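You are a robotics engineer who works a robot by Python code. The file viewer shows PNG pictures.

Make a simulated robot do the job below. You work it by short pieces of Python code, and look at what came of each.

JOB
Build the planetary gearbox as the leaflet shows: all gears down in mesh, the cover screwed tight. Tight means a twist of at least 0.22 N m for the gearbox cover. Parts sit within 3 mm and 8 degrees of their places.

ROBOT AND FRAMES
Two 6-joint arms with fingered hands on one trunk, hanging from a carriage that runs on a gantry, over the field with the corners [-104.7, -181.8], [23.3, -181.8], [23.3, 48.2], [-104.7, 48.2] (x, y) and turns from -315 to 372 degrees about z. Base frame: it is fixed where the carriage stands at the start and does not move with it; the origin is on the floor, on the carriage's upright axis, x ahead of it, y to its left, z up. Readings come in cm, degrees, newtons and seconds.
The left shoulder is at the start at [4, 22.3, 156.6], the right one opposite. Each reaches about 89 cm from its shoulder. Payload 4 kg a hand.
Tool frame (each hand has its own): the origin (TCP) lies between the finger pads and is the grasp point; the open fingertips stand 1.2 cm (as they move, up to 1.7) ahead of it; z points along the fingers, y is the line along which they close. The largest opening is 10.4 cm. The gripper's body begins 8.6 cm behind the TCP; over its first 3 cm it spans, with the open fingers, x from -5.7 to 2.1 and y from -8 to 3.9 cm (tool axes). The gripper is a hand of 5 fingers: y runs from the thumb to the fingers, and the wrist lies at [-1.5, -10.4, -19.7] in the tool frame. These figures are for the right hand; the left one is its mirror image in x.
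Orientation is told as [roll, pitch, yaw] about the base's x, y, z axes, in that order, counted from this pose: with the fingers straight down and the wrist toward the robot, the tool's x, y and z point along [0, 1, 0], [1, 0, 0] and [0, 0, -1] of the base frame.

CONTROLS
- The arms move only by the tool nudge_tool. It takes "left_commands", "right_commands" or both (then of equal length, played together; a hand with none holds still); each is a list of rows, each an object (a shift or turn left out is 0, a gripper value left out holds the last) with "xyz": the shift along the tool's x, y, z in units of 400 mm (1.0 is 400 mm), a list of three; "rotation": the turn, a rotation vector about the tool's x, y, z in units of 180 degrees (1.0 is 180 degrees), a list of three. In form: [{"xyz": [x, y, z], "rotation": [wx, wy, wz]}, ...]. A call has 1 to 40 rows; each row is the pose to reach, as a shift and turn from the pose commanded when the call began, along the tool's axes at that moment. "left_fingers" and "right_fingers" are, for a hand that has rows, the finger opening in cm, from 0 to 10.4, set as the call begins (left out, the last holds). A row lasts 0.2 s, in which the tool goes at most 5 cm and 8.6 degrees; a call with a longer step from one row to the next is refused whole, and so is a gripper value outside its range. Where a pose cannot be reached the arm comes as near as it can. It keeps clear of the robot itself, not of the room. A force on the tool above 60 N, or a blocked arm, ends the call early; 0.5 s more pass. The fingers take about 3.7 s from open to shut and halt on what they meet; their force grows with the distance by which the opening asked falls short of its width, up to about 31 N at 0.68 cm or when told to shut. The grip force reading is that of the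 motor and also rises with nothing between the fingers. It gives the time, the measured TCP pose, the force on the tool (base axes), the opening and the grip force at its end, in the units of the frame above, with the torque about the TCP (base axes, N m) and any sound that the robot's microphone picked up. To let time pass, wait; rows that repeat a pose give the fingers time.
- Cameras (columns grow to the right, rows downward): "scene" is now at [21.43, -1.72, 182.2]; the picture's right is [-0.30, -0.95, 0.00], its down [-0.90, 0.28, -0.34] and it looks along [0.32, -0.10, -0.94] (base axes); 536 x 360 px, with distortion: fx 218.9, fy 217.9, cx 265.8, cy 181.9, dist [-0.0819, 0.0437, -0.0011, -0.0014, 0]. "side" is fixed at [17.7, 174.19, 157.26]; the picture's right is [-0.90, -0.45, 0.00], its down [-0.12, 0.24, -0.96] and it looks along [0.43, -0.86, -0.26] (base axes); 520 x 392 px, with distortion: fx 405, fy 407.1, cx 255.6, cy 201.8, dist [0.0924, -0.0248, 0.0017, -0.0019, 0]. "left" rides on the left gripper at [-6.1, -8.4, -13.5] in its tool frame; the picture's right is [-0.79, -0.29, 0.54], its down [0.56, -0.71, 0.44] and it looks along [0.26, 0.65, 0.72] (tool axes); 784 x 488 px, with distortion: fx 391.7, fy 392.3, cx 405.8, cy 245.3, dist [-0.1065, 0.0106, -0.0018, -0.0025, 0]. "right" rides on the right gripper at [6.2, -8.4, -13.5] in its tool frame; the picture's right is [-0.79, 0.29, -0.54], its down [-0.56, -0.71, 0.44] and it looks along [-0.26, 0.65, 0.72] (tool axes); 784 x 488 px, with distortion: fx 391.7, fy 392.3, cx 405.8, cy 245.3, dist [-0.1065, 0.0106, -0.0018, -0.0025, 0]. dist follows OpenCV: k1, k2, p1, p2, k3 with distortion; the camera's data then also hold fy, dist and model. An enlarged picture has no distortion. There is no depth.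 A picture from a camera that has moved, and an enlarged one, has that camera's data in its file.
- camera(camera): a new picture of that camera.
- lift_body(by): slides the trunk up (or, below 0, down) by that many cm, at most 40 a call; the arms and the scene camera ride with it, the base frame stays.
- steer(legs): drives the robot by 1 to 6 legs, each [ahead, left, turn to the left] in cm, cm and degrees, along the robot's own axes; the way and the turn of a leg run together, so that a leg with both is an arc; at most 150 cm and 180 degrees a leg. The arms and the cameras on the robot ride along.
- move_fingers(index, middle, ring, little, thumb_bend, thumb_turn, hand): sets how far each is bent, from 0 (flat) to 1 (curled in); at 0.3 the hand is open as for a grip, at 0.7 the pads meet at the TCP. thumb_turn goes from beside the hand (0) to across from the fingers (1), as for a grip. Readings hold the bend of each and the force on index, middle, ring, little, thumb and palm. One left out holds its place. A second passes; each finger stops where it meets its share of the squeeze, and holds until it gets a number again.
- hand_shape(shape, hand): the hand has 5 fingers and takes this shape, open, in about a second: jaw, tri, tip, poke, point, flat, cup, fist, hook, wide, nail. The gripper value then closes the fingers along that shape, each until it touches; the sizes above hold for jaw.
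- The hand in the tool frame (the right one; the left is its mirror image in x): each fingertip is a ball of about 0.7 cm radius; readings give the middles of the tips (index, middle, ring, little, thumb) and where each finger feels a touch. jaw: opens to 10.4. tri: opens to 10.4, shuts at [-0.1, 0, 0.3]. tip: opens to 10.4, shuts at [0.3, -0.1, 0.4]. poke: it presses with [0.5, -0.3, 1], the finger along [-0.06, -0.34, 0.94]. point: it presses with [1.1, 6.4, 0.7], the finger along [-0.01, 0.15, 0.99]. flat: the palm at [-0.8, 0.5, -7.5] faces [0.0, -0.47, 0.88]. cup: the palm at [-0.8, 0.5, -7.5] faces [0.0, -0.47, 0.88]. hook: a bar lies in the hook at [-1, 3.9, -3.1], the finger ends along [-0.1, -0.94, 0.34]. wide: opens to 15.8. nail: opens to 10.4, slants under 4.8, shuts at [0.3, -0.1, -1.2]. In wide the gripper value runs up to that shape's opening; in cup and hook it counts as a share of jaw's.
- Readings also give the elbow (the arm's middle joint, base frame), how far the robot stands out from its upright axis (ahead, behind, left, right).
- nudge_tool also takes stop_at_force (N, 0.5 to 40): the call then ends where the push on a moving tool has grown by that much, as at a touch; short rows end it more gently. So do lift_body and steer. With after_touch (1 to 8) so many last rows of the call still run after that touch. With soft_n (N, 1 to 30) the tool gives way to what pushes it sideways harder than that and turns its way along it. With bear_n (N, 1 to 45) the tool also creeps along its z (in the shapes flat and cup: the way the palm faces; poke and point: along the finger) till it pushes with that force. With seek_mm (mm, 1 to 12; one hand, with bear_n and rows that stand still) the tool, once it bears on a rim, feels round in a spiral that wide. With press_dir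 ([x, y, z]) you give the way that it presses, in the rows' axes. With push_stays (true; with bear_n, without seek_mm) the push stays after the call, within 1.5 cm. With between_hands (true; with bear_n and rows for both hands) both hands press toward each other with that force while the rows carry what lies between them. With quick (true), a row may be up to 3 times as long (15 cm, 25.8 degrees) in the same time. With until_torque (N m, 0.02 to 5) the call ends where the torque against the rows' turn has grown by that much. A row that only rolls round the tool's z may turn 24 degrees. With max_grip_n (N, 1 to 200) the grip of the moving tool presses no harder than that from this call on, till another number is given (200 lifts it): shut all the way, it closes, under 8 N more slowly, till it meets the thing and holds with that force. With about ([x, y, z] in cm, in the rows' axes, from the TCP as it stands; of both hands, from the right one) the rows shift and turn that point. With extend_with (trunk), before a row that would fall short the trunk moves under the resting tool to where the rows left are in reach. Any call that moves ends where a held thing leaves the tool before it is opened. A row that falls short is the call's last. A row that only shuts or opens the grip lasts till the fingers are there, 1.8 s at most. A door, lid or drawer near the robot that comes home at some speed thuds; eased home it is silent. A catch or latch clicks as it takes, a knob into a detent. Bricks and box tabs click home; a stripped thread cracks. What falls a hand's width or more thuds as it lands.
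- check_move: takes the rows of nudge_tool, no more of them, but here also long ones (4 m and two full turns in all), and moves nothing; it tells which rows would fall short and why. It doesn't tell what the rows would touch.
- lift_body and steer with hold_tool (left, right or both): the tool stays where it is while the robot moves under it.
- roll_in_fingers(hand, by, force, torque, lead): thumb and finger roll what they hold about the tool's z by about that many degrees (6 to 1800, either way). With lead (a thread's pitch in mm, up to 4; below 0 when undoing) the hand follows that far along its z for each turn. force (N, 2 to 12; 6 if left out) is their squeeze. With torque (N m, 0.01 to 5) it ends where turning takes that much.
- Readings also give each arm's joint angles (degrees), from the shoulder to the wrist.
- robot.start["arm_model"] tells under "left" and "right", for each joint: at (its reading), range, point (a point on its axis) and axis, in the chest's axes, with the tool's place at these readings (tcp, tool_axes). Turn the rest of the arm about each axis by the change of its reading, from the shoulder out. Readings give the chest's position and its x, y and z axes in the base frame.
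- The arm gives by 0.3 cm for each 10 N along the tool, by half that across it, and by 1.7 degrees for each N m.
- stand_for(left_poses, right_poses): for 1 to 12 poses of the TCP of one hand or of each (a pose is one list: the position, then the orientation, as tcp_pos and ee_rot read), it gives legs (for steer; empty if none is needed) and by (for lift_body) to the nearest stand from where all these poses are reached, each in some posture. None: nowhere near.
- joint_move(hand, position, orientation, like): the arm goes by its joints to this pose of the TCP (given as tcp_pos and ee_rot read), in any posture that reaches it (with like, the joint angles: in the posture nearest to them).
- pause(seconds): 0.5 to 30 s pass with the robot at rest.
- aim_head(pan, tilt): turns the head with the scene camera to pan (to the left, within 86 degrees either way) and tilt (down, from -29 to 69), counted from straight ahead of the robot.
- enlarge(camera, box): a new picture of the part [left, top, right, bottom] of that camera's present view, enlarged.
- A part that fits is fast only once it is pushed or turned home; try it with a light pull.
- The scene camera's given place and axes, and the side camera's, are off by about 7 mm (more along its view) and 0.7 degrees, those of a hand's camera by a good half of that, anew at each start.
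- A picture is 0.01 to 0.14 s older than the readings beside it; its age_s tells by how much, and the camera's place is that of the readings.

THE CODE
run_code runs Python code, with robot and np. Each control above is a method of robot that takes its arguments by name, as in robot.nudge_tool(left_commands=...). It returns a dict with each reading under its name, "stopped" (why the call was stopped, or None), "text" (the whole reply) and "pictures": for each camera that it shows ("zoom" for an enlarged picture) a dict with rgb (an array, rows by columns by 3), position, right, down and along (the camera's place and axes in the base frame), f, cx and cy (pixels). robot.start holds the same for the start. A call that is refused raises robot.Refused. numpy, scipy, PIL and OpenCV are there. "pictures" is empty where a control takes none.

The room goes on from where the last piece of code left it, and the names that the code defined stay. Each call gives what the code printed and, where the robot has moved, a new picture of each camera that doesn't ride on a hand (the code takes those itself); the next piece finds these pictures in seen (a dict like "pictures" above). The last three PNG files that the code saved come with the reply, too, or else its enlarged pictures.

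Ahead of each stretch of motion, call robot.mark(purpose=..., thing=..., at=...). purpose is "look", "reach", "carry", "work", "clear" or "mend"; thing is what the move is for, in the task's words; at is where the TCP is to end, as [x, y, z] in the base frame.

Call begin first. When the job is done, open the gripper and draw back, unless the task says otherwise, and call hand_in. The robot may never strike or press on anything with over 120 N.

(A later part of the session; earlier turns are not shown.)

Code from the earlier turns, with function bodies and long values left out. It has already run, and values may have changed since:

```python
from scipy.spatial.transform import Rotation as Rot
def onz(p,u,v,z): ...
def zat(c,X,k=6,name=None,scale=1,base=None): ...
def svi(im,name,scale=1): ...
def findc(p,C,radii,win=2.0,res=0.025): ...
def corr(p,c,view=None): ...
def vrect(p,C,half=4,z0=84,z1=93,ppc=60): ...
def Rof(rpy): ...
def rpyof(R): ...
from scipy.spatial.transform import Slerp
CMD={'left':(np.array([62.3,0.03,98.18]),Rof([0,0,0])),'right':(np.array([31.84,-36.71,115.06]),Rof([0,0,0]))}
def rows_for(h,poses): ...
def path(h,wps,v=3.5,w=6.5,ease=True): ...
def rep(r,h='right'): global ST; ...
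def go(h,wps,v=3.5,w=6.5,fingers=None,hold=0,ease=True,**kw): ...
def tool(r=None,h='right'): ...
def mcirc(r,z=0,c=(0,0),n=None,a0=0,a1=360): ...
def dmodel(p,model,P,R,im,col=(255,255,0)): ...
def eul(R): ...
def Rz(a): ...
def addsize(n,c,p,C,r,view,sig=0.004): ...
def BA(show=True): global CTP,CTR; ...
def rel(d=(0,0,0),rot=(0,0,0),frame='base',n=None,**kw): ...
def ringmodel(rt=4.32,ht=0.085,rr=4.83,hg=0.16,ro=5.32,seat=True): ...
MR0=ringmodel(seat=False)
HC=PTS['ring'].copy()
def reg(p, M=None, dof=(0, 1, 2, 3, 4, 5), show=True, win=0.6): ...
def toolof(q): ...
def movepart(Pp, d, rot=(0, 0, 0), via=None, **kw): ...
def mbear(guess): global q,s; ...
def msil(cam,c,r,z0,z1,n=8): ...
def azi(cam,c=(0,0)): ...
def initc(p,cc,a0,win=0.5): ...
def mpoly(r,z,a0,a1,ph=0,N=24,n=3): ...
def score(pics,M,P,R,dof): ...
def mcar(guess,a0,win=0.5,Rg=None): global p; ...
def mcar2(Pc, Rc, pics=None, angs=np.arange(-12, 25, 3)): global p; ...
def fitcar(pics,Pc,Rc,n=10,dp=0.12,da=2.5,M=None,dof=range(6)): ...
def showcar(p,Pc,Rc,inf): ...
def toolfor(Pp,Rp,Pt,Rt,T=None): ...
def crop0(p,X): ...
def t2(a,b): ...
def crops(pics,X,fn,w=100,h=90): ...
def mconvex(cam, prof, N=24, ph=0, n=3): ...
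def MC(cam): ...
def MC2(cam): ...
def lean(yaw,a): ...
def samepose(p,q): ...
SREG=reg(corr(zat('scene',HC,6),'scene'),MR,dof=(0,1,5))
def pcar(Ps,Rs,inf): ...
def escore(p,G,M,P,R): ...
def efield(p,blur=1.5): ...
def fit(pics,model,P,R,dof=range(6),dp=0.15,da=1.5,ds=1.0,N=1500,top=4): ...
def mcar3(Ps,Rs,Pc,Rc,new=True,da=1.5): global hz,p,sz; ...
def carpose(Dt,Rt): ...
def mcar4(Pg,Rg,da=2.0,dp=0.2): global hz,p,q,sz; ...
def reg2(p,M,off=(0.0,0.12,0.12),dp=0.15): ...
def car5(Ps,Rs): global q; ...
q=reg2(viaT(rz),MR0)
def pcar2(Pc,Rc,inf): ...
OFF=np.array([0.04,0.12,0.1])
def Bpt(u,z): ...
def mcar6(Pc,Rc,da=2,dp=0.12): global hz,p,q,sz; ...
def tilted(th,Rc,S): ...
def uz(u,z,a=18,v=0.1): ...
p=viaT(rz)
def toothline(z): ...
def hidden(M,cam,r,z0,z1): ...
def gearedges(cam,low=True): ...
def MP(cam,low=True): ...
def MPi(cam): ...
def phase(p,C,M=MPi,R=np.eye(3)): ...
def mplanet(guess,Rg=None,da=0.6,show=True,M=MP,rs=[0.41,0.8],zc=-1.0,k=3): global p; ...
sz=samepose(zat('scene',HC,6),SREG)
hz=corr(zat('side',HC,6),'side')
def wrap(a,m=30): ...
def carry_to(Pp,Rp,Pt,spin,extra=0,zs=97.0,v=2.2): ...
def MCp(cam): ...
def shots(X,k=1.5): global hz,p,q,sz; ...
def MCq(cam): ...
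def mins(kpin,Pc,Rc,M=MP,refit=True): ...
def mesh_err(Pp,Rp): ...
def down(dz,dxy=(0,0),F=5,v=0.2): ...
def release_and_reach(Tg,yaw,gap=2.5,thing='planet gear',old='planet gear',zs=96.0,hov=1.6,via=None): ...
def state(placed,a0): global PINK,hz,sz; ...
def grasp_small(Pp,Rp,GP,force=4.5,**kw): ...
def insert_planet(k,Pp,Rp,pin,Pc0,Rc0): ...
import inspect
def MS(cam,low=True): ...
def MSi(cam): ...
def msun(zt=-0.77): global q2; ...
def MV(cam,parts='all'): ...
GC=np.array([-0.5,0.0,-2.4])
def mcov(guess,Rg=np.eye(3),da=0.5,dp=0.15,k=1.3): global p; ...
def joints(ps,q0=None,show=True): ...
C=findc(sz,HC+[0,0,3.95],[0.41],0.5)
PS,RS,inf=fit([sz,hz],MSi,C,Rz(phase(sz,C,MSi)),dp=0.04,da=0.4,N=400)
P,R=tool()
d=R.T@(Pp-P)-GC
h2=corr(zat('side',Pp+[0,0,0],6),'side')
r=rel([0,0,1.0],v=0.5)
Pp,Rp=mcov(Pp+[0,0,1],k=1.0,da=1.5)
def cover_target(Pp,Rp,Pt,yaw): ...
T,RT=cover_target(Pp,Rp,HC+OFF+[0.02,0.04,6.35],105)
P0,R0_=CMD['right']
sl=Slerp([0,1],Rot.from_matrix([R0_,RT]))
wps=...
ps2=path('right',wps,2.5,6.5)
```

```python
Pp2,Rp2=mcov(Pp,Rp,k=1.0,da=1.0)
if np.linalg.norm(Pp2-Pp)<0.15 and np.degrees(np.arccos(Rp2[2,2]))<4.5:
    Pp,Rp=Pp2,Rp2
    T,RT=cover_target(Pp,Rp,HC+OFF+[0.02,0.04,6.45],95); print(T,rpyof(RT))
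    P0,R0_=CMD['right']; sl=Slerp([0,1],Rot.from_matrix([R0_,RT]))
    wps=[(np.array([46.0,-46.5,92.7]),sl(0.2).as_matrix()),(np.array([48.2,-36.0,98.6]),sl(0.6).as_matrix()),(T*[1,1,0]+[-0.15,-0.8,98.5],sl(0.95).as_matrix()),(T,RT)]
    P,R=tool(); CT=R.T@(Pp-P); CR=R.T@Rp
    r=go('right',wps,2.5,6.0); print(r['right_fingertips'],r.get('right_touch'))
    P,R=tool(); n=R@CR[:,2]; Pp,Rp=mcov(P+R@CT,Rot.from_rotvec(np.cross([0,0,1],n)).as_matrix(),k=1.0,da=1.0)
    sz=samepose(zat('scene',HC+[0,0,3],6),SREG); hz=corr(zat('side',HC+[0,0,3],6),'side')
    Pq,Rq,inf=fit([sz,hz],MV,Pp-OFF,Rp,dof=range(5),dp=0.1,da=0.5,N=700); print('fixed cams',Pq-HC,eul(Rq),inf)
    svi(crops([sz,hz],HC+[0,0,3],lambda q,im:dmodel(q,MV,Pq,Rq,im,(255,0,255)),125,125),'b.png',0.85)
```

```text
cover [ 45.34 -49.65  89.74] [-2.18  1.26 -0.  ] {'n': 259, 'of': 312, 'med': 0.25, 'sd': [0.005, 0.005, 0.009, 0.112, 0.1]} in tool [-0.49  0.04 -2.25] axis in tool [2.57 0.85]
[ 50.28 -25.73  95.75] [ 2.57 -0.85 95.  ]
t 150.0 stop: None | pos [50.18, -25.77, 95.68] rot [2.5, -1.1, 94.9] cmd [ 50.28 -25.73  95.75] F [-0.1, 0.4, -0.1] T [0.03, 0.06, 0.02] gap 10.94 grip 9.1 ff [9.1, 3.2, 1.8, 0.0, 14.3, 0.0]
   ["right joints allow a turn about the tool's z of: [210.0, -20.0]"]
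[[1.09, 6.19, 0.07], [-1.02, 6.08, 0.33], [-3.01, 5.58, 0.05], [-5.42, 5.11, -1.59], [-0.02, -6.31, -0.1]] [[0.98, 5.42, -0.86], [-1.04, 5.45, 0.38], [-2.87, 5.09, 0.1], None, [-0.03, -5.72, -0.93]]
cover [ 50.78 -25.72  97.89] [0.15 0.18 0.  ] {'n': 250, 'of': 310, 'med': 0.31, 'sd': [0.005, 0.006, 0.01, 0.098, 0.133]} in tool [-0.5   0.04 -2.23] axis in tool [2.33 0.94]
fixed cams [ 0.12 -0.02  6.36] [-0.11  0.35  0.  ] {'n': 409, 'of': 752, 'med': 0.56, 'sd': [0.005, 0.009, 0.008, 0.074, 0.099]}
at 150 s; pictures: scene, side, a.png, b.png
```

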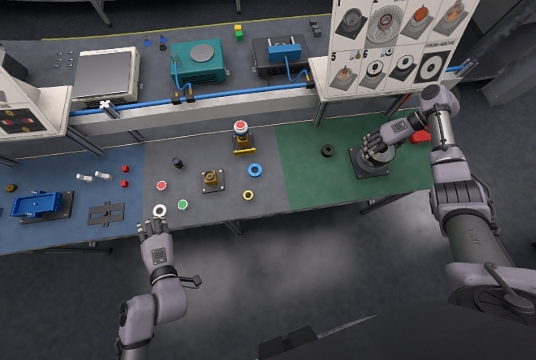

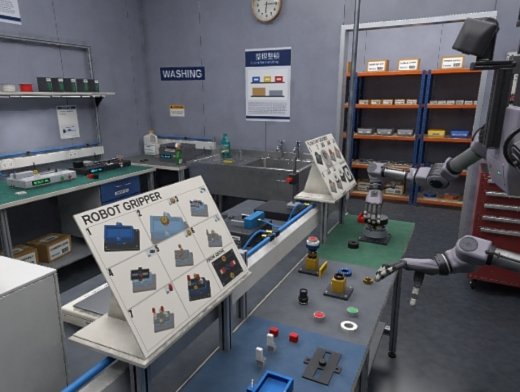

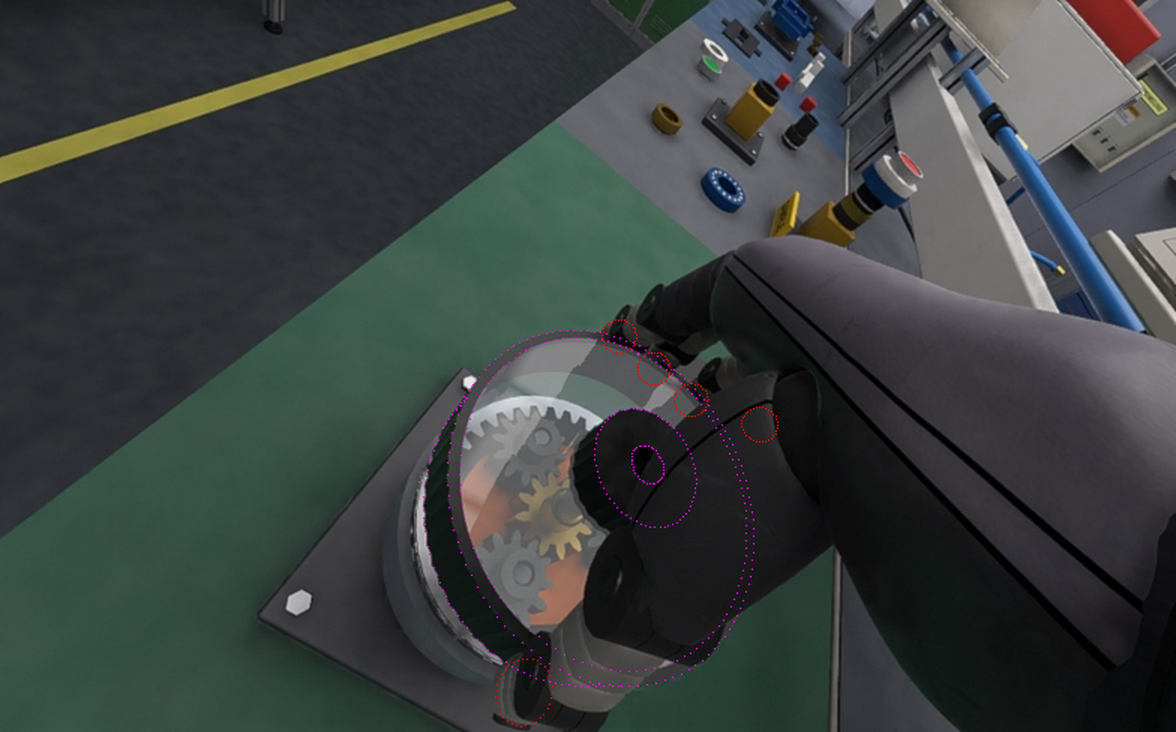

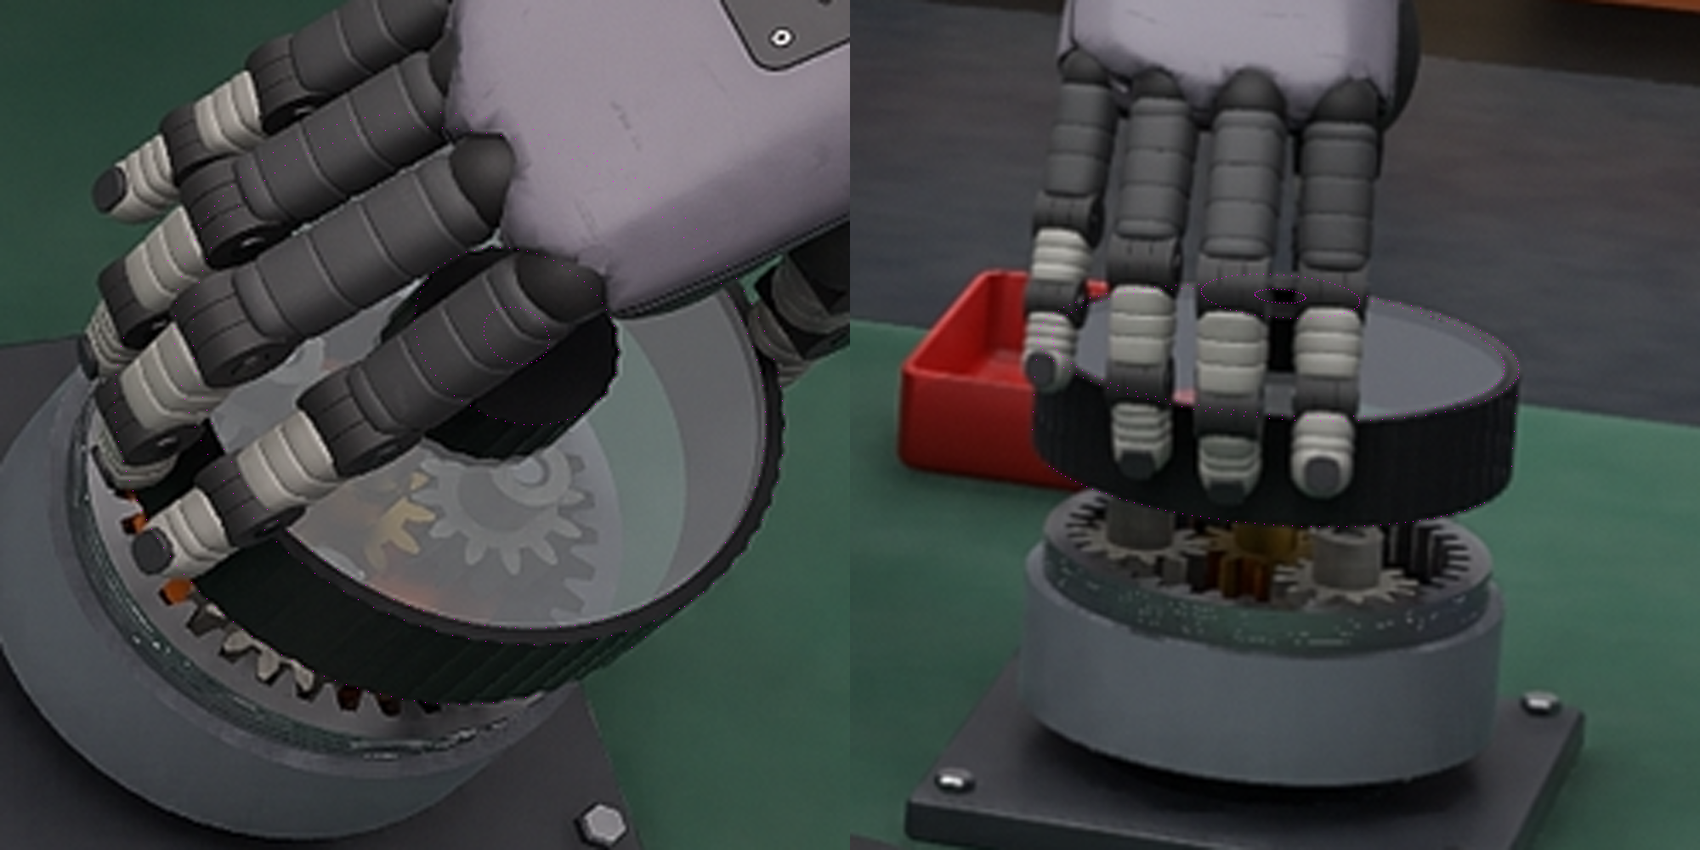

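```python
def lvl(n): return Rot.from_rotvec(np.cross([0,0,1],n)).as_matrix()
def mcov2(ring=True):
    global CT,CR,q,sz,hz
    P,R=tool(); Pp,Rp=mcov(P+R@CT,lvl(R@CR[:,2]),k=1.6,da=0.7,dp=0.08); CT=R.T@(Pp-P); CR=R.T@Rp
    sz=samepose(zat('scene',HC+[0,0,2],6),SREG); hz=corr(zat('side',HC+[0,0,2],6),'side')
    if ring:
        P1,R1,inf=fit(p,MR0,HC+OFF,np.eye(3),dof=(0,1,2,5),dp=0.12,ds=0.2,N=900); print('  ring',P1-HC,eul(R1),inf)
        q=dict(p); q['position']=HC+R1.T@(p['position']-P1)
        for k in('right','down','along'): q[k]=R1.T@p[k]
        Ph=HC+R1.T@(Pp-P1); print('hand cam: top',Ph-HC,'bottom',Ph+Rp@[0,0,-4.07]-HC)
        im=q['rgb'].copy(); dmodel(q,MR0,HC,np.eye(3),im); svi(dmodel(q,MV,Ph,Rp,im,(255,0,255)),'a.png',1.5)
    Pq,Rq,inf=fit([sz,hz],MV,Pp-OFF,Rp,dof=range(5),dp=0.1,da=0.5,N=700); print('fixed cams: top',Pq-HC,'bottom',Pq+Rq@[0,0,-4.07]-HC,eul(Rq),inf)
    svi(crops([sz,hz],HC+[0,0,2],lambda q,im:dmodel(q,MV,Pq,Rq,im,(255,0,255)),125,125),'b.png',0.85)
    return Pp,Rp,Pq,Rq
Pp,Rp,Pq,Rq=mcov2()
x=fit(sz,MR0,HC,np.eye(3),dof=(0,1),dp=0.05,N=300); print('scene ring',x[0]-HC,x[2])
def MH(cam):
    a=azi(cam); return np.vstack([msil(cam,(0,0),5.7,-1.3,-3.6,12),msil(cam,(0,0),5.32,-0.1,-0.8,5),mcirc(5.32,0,a0=a-100,a1=a+100)])
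x=fit(hz,MH,HC,np.eye(3),dof=(0,2),dp=0.05,N=300); print('side ring',x[0]-HC,x[2])
```

```text
cover [ 50.79 -25.73  97.9 ] [-0.04  0.13  0.  ] {'n': 205, 'of': 287, 'med': 0.45, 'sd': [0.004, 0.004, 0.007, 0.068, 0.095]} in tool [-0.51  0.03 -2.25] axis in tool [2.37 1.13]
  ring [-0.12  0.1  -0.01] [-0.   0.  -0.2] {'n': 147, 'of': 200, 'med': 0.25, 'sd': [0.004, 0.008, 0.016, 0.069]}
hand cam: top [ 0.1  -0.01  6.49] bottom [ 0.09 -0.01  2.42]
fixed cams: top [ 0.12 -0.01  6.37] bottom [ 0.09 -0.02  2.3 ] [-0.11  0.35  0.  ] {'n': 410, 'of': 757, 'med': 0.61, 'sd': [0.005, 0.008, 0.008, 0.072, 0.099]}
scene ring [ 0.02 -0.05  0.  ] {'n': 210, 'of': 365, 'med': 0.49, 'sd': [0.006, 0.005]}
side ring [0.01 0.   0.04] {'n': 137, 'of': 167, 'med': 0.28, 'sd': [0.009, 0.009]}
at 150 s; pictures: a.png, b.png
```

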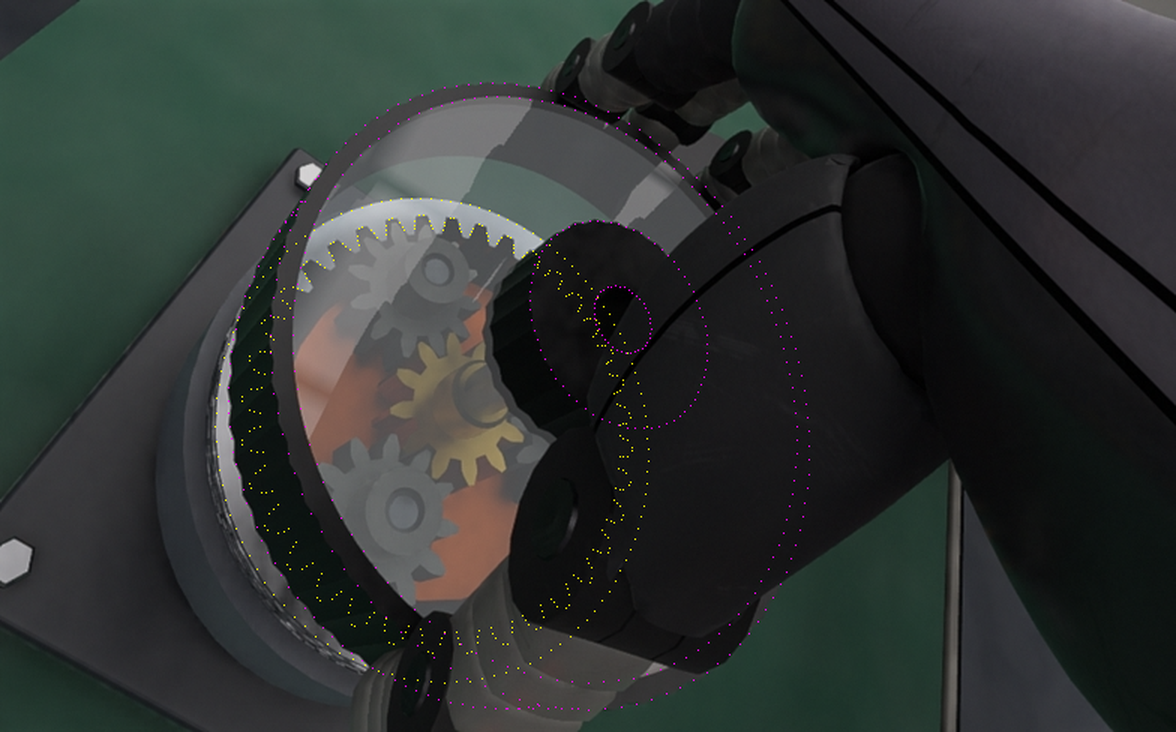

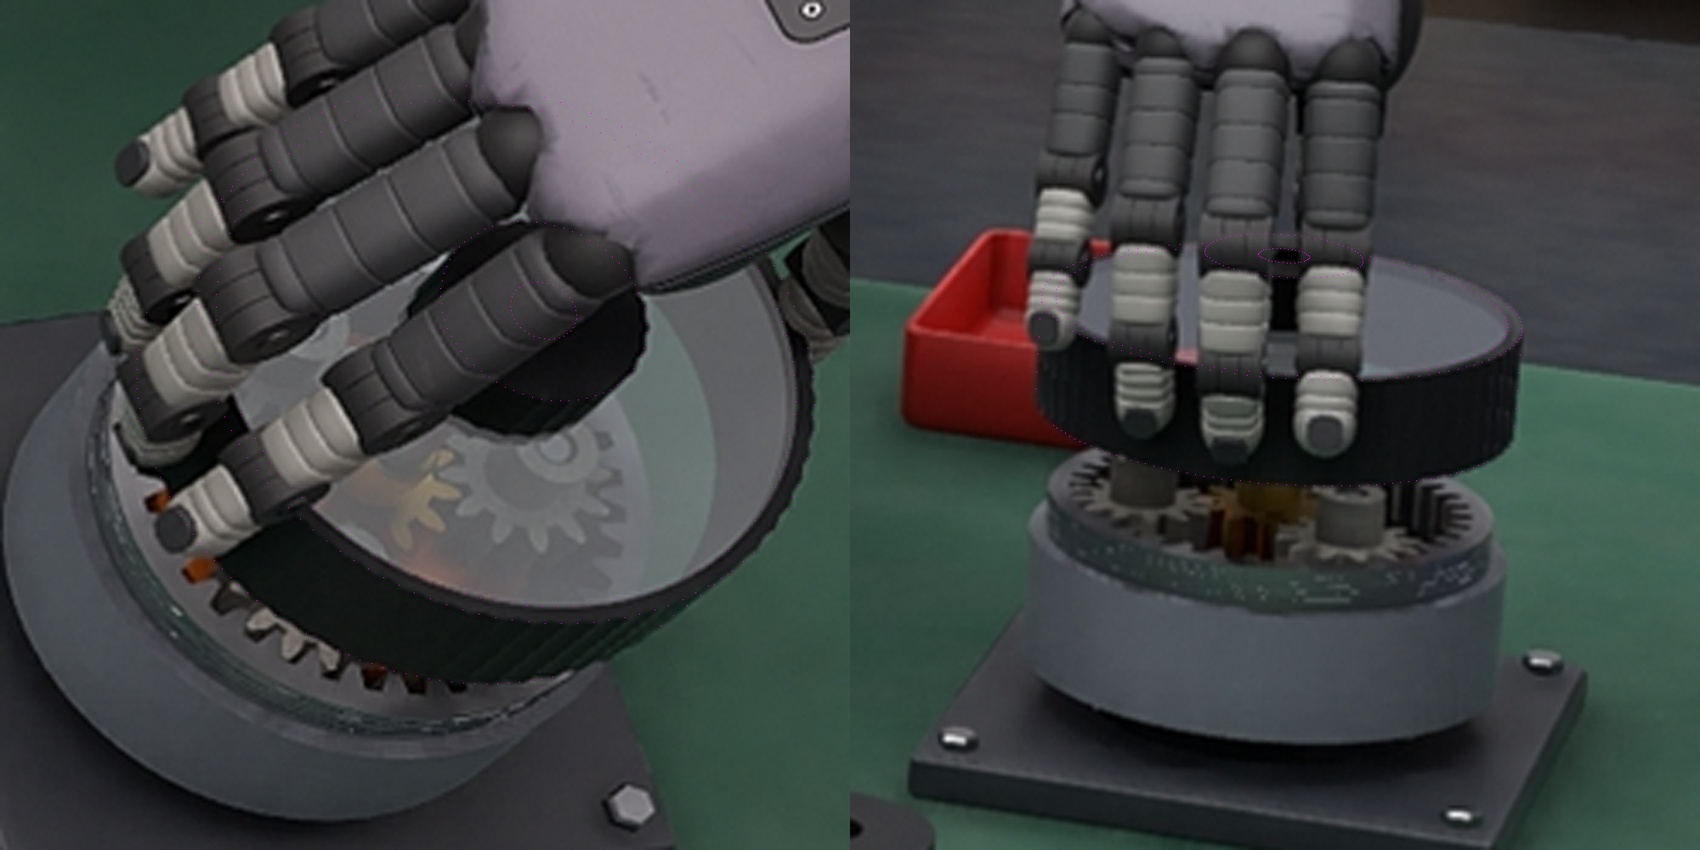

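```python
P,R=CMD['right']; c=np.array([-0.08,0.02,0])
ps=path('right',[(P+c+[0,0,-0.25],None),(P+c+[0,0,-2.0],None)],0.25,ease=False)
r=robot.nudge_tool(right_commands=rows_for('right',ps),stop_at_force=3.5); CMD['right']=ps[-1]
if r['stopped']: CMD['right']=(np.r_[ps[-1][0][:2],r['right_tcp_pos'][2]],R)
rep(r); Pp,Rp,Pq,Rq=mcov2()
```

```text
t 152.1 stop: None | pos [50.19, -25.58, 93.65] rot [2.5, -1.1, 94.8] cmd [ 50.2  -25.71  93.75] F [0.0, 0.0, -1.6] T [-0.01, -0.01, 0.03] gap 10.94 grip 9.6 ff [9.2, 3.2, 1.8, 0.0, 14.4, 0.0]
   ["right joints allow a turn about the tool's z of: [220.0, -20.0]"]
cover [ 50.79 -25.54  95.87] [-0.04  0.14  0.  ] {'n': 204, 'of': 290, 'med': 0.43, 'sd': [0.004, 0.004, 0.007, 0.07, 0.091]} in tool [-0.51  0.03 -2.25] axis in tool [2.36 1.13]
  ring [ 0.01  0.33 -0.05] [-0.    0.    0.21] {'n': 104, 'of': 156, 'med': 0.3, 'sd': [0.005, 0.009, 0.015, 0.055]}
hand cam: top [-0.02 -0.04  4.49] bottom [-0.03 -0.05  0.42]
fixed cams: top [-0.    0.03  4.45] bottom [-0.02  0.04  0.38] [ 0.02  0.28 -0.  ] {'n': 423, 'of': 761, 'med': 0.53, 'sd': [0.005, 0.009, 0.008, 0.083, 0.105]}
at 152 s; pictures: scene, side, a.png, b.png
```

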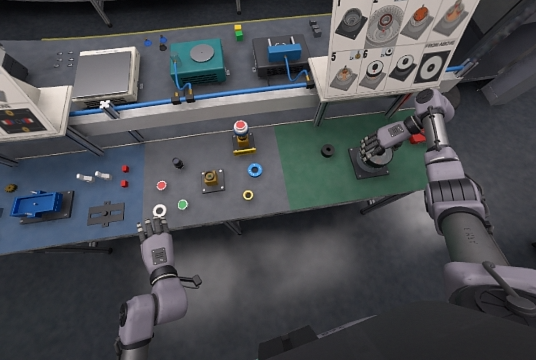

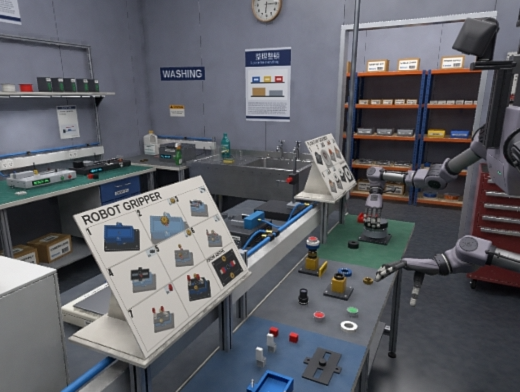

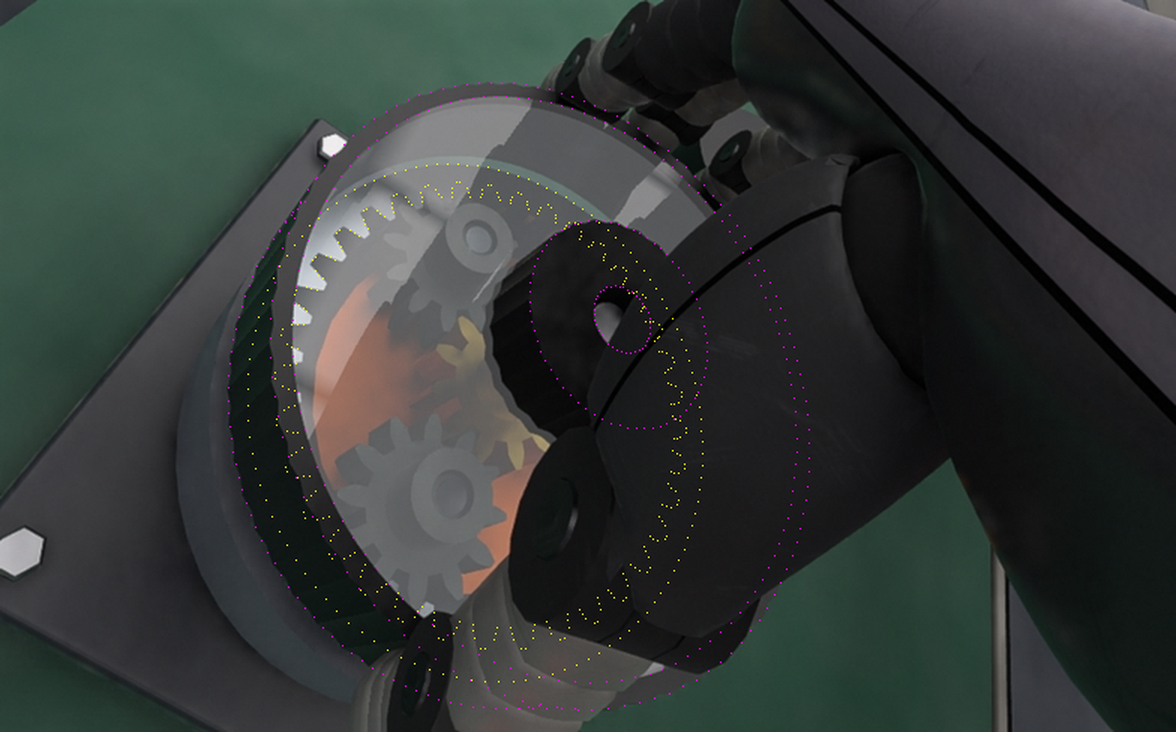

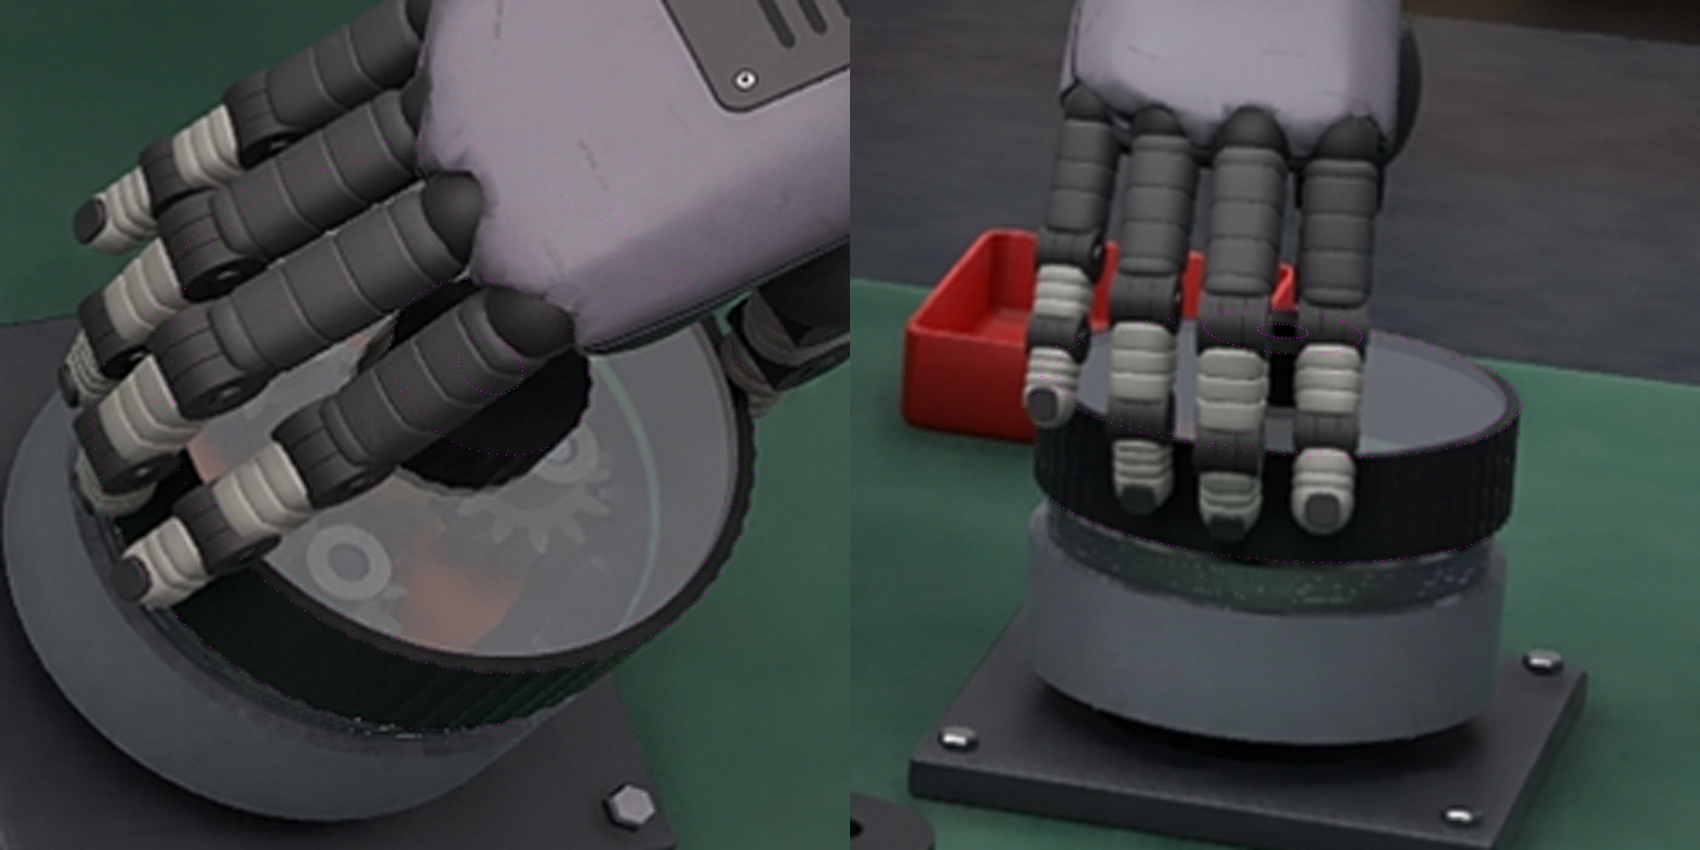

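```python
r=down(1.5,(0.01,0.0),F=4.5,v=0.12); print(r.get('right_touch'))
Pp,Rp,Pq,Rq=mcov2()
```

```text
t 154.9 stop: stopped in row 11 (right hand): the force on the tool changed by as much as was asked; the commanded pose now lies on the row's line, as far along as the tool got | pos [50.2, -25.7, 92.79] rot [2.4, -1.2, 95.0] cmd [ 50.21 -25.71  92.79] F [-1.7, -0.5, 1.1] T [0.04, -0.03, 0.01] gap 10.94 grip 9.8 ff [11.4, 2.4, 0.8, 0.0, 15.2, 0.0]
   ["right joints allow a turn about the tool's z of: [230.0, -20.0]", "stopped in row 11 (right hand): the force on the tool changed by as much as was asked; the commanded pose now lies on the row's line, as far along as the tool got"]
[[1.03, 5.37, -0.81], [-0.99, 5.5, 0.27], [-2.95, 5.07, 0.06], None, [0.15, -5.67, -0.96]]
cover [ 50.79 -25.69  94.99] [-0.07 -0.03 -0.  ] {'n': 203, 'of': 292, 'med': 0.37, 'sd': [0.003, 0.004, 0.007, 0.064, 0.083]} in tool [-0.5   0.   -2.22] axis in tool [2.43 1.27]
  ring [0.01 0.17 0.05] [-0.    0.    0.19] {'n': 123, 'of': 168, 'med': 0.15, 'sd': [0.004, 0.007, 0.012, 0.045]}
hand cam: top [-0.02 -0.03  3.5 ] bottom [-0.02 -0.04 -0.57]
fixed cams: top [ 0.01 -0.02  3.43] bottom [-0.   -0.01 -0.64] [ 0.18  0.2  -0.  ] {'n': 399, 'of': 757, 'med': 0.63, 'sd': [0.005, 0.009, 0.009, 0.087, 0.104]}
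at 155 s; pictures: scene, side, a.png, b.png
```

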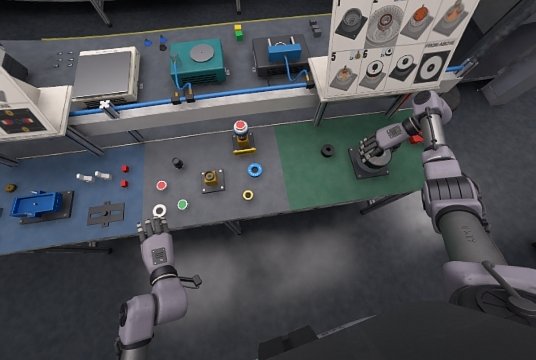

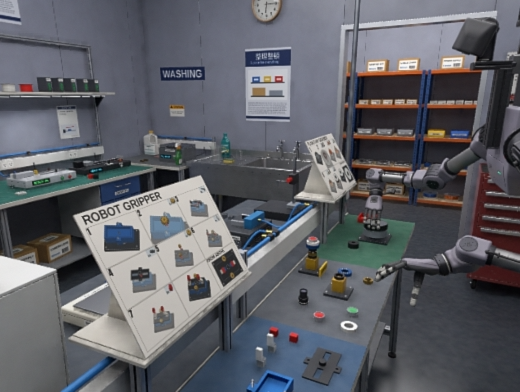

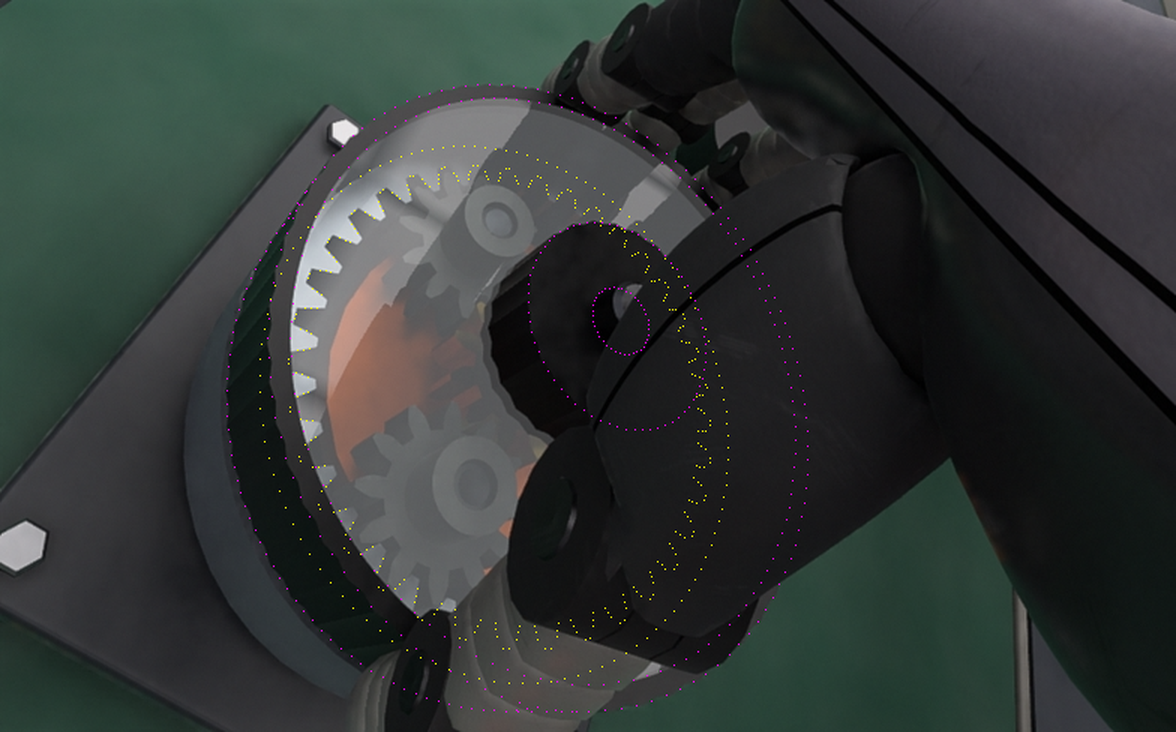

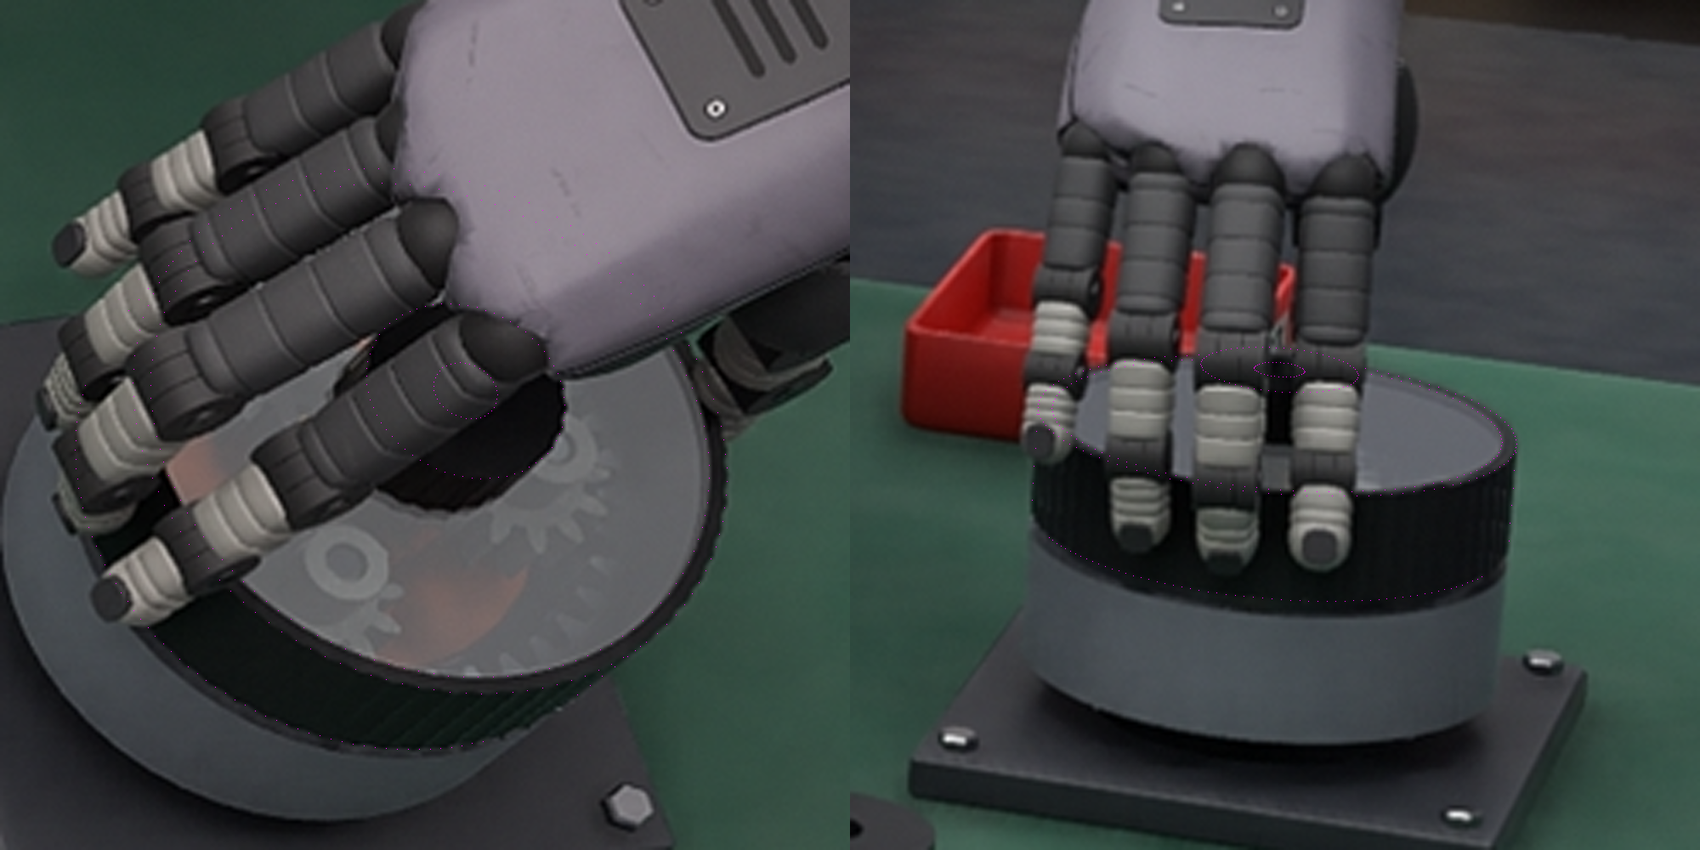

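```python
def turn_rows(angs,dzs,axis=None):
    P,R=CMD['right']; A=P+R@CT if axis is None else axis
    return [(A+Rz(a)@(P-A)+[0,0,dz],Rz(a)@R) for a,dz in zip(angs,dzs)]
AX=CMD['right'][0]+CMD['right'][1]@CT; print(AX)
st=np.r_[3,6,[8]*21,[5]*4,[4]*4,2]; angs=-np.cumsum(st); print(angs[-1],len(angs))
ps=turn_rows(angs,-0.05+angs/360*0.25,AX)
c=robot.check_move(right_commands=rows_for('right',ps))['text']; print(c[:200])
if 'every row' in c:
    robot.mark(purpose='work',thing='gearbox cover',at=ps[-1][0].tolist())
    r=robot.nudge_tool(right_commands=rows_for('right',ps),until_torque=0.2); CMD['right']=ps[-1]
    if r['stopped']: CMD['right']=(np.array(r['right_tcp_pos']),Rof(r['right_ee_rot']))
    rep(r); print(r['right_fingertips'],r.get('right_touch'))
    Pp,Rp,Pq,Rq=mcov2()
```

```text
[ 50.81 -25.69  94.98]
-215 32
right hand would fall short: row 24, 25, 26, 27, 28, 29, 30, 31, 32 (row 24: the arm is stretched; short by 0.2 cm and 166.0 degrees; another posture of the arm reaches the last pose; with extend_with
at 155 s; pictures: scene, side
```

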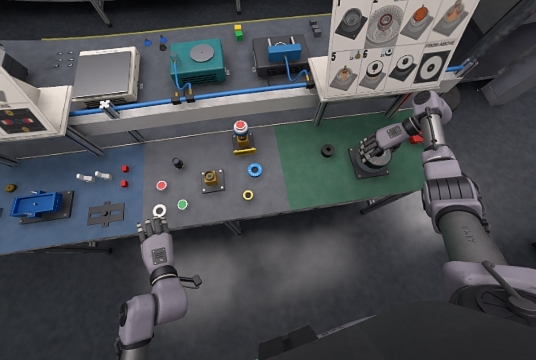

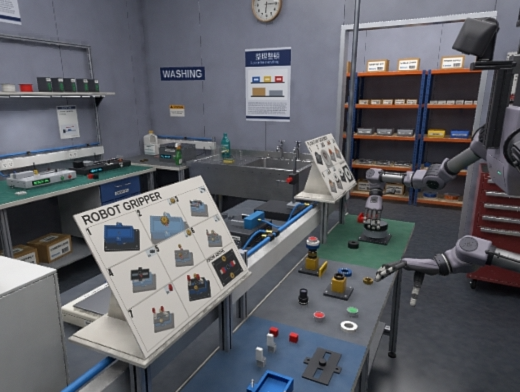

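```python
def turn(st,dz0,lead,fingers=None,axis=None,check=True,**kw):
    P,R=CMD['right']; angs=np.cumsum(st); ps=turn_rows(angs,dz0+angs/360*lead,AX if axis is None else axis); rows=rows_for('right',ps)
    for row,a in zip(rows,angs): row['rotation']=(R.T@[0,0,1]*a/180).tolist()
    if check:
        c=robot.check_move(right_commands=rows)['text']
        if 'every row' not in c: print(c[:400]); return None
    if fingers is not None: kw['right_fingers']=fingers
    r=robot.nudge_tool(right_commands=rows,**kw); CMD['right']=ps[-1]
    if r['stopped']: CMD['right']=(np.array(r['right_tcp_pos']),Rof(r['right_ee_rot']))
    rep(r); print(r['right_fingertips'],r.get('right_touch')); return r
robot.mark(purpose='work',thing='gearbox cover',at=ps[-1][0].tolist())
r=turn(-st,-0.05,0.25,until_torque=0.2)
if r: Pp,Rp,Pq,Rq=mcov2()
```

```text
t 161.6 stop: None | pos [51.13, -26.13, 92.74] rot [3.1, -1.0, -119.9] cmd [ 51.31 -26.02  92.59] F [-2.4, -1.4, 4.9] T [-0.35, 0.11, 0.04] gap 10.89 grip 9.1 ff [15.9, 2.5, 1.1, 0.0, 15.8, 0.0]
   ["right joints allow a turn about the tool's z of: [60.0, -250.0]"]
[[1.13, 6.21, 0.12], [-0.97, 6.13, 0.21], [-3.01, 5.58, 0.05], [-5.42, 5.11, -1.59], [-0.02, -6.42, -0.1]] [[0.96, 5.28, -0.66], [-1.07, 5.57, 0.26], [-2.83, 5.11, 0.07], None, [-0.08, -5.76, -0.9]]
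cover [ 50.6  -25.74  94.87] [0.01 0.22 0.  ] {'n': 182, 'of': 295, 'med': 0.41, 'sd': [0.003, 0.003, 0.006, 0.065, 0.069]} in tool [-0.54 -0.04 -2.16] axis in tool [3.29 0.91]
  ring [-0.26  0.07  0.05] [-0.    0.    0.15] {'n': 145, 'of': 189, 'med': 0.13, 'sd': [0.007, 0.006, 0.012, 0.05]}
hand cam: top [0.05 0.02 3.39] bottom [ 0.03  0.02 -0.68]
fixed cams: top [-0.01  0.09  3.37] bottom [-0.01  0.08 -0.7 ] [-0.04 -0.01  0.  ] {'n': 355, 'of': 685, 'med': 0.67, 'sd': [0.006, 0.012, 0.008, 0.109, 0.103]}
at 162 s; pictures: scene, side, a.png, b.png
```

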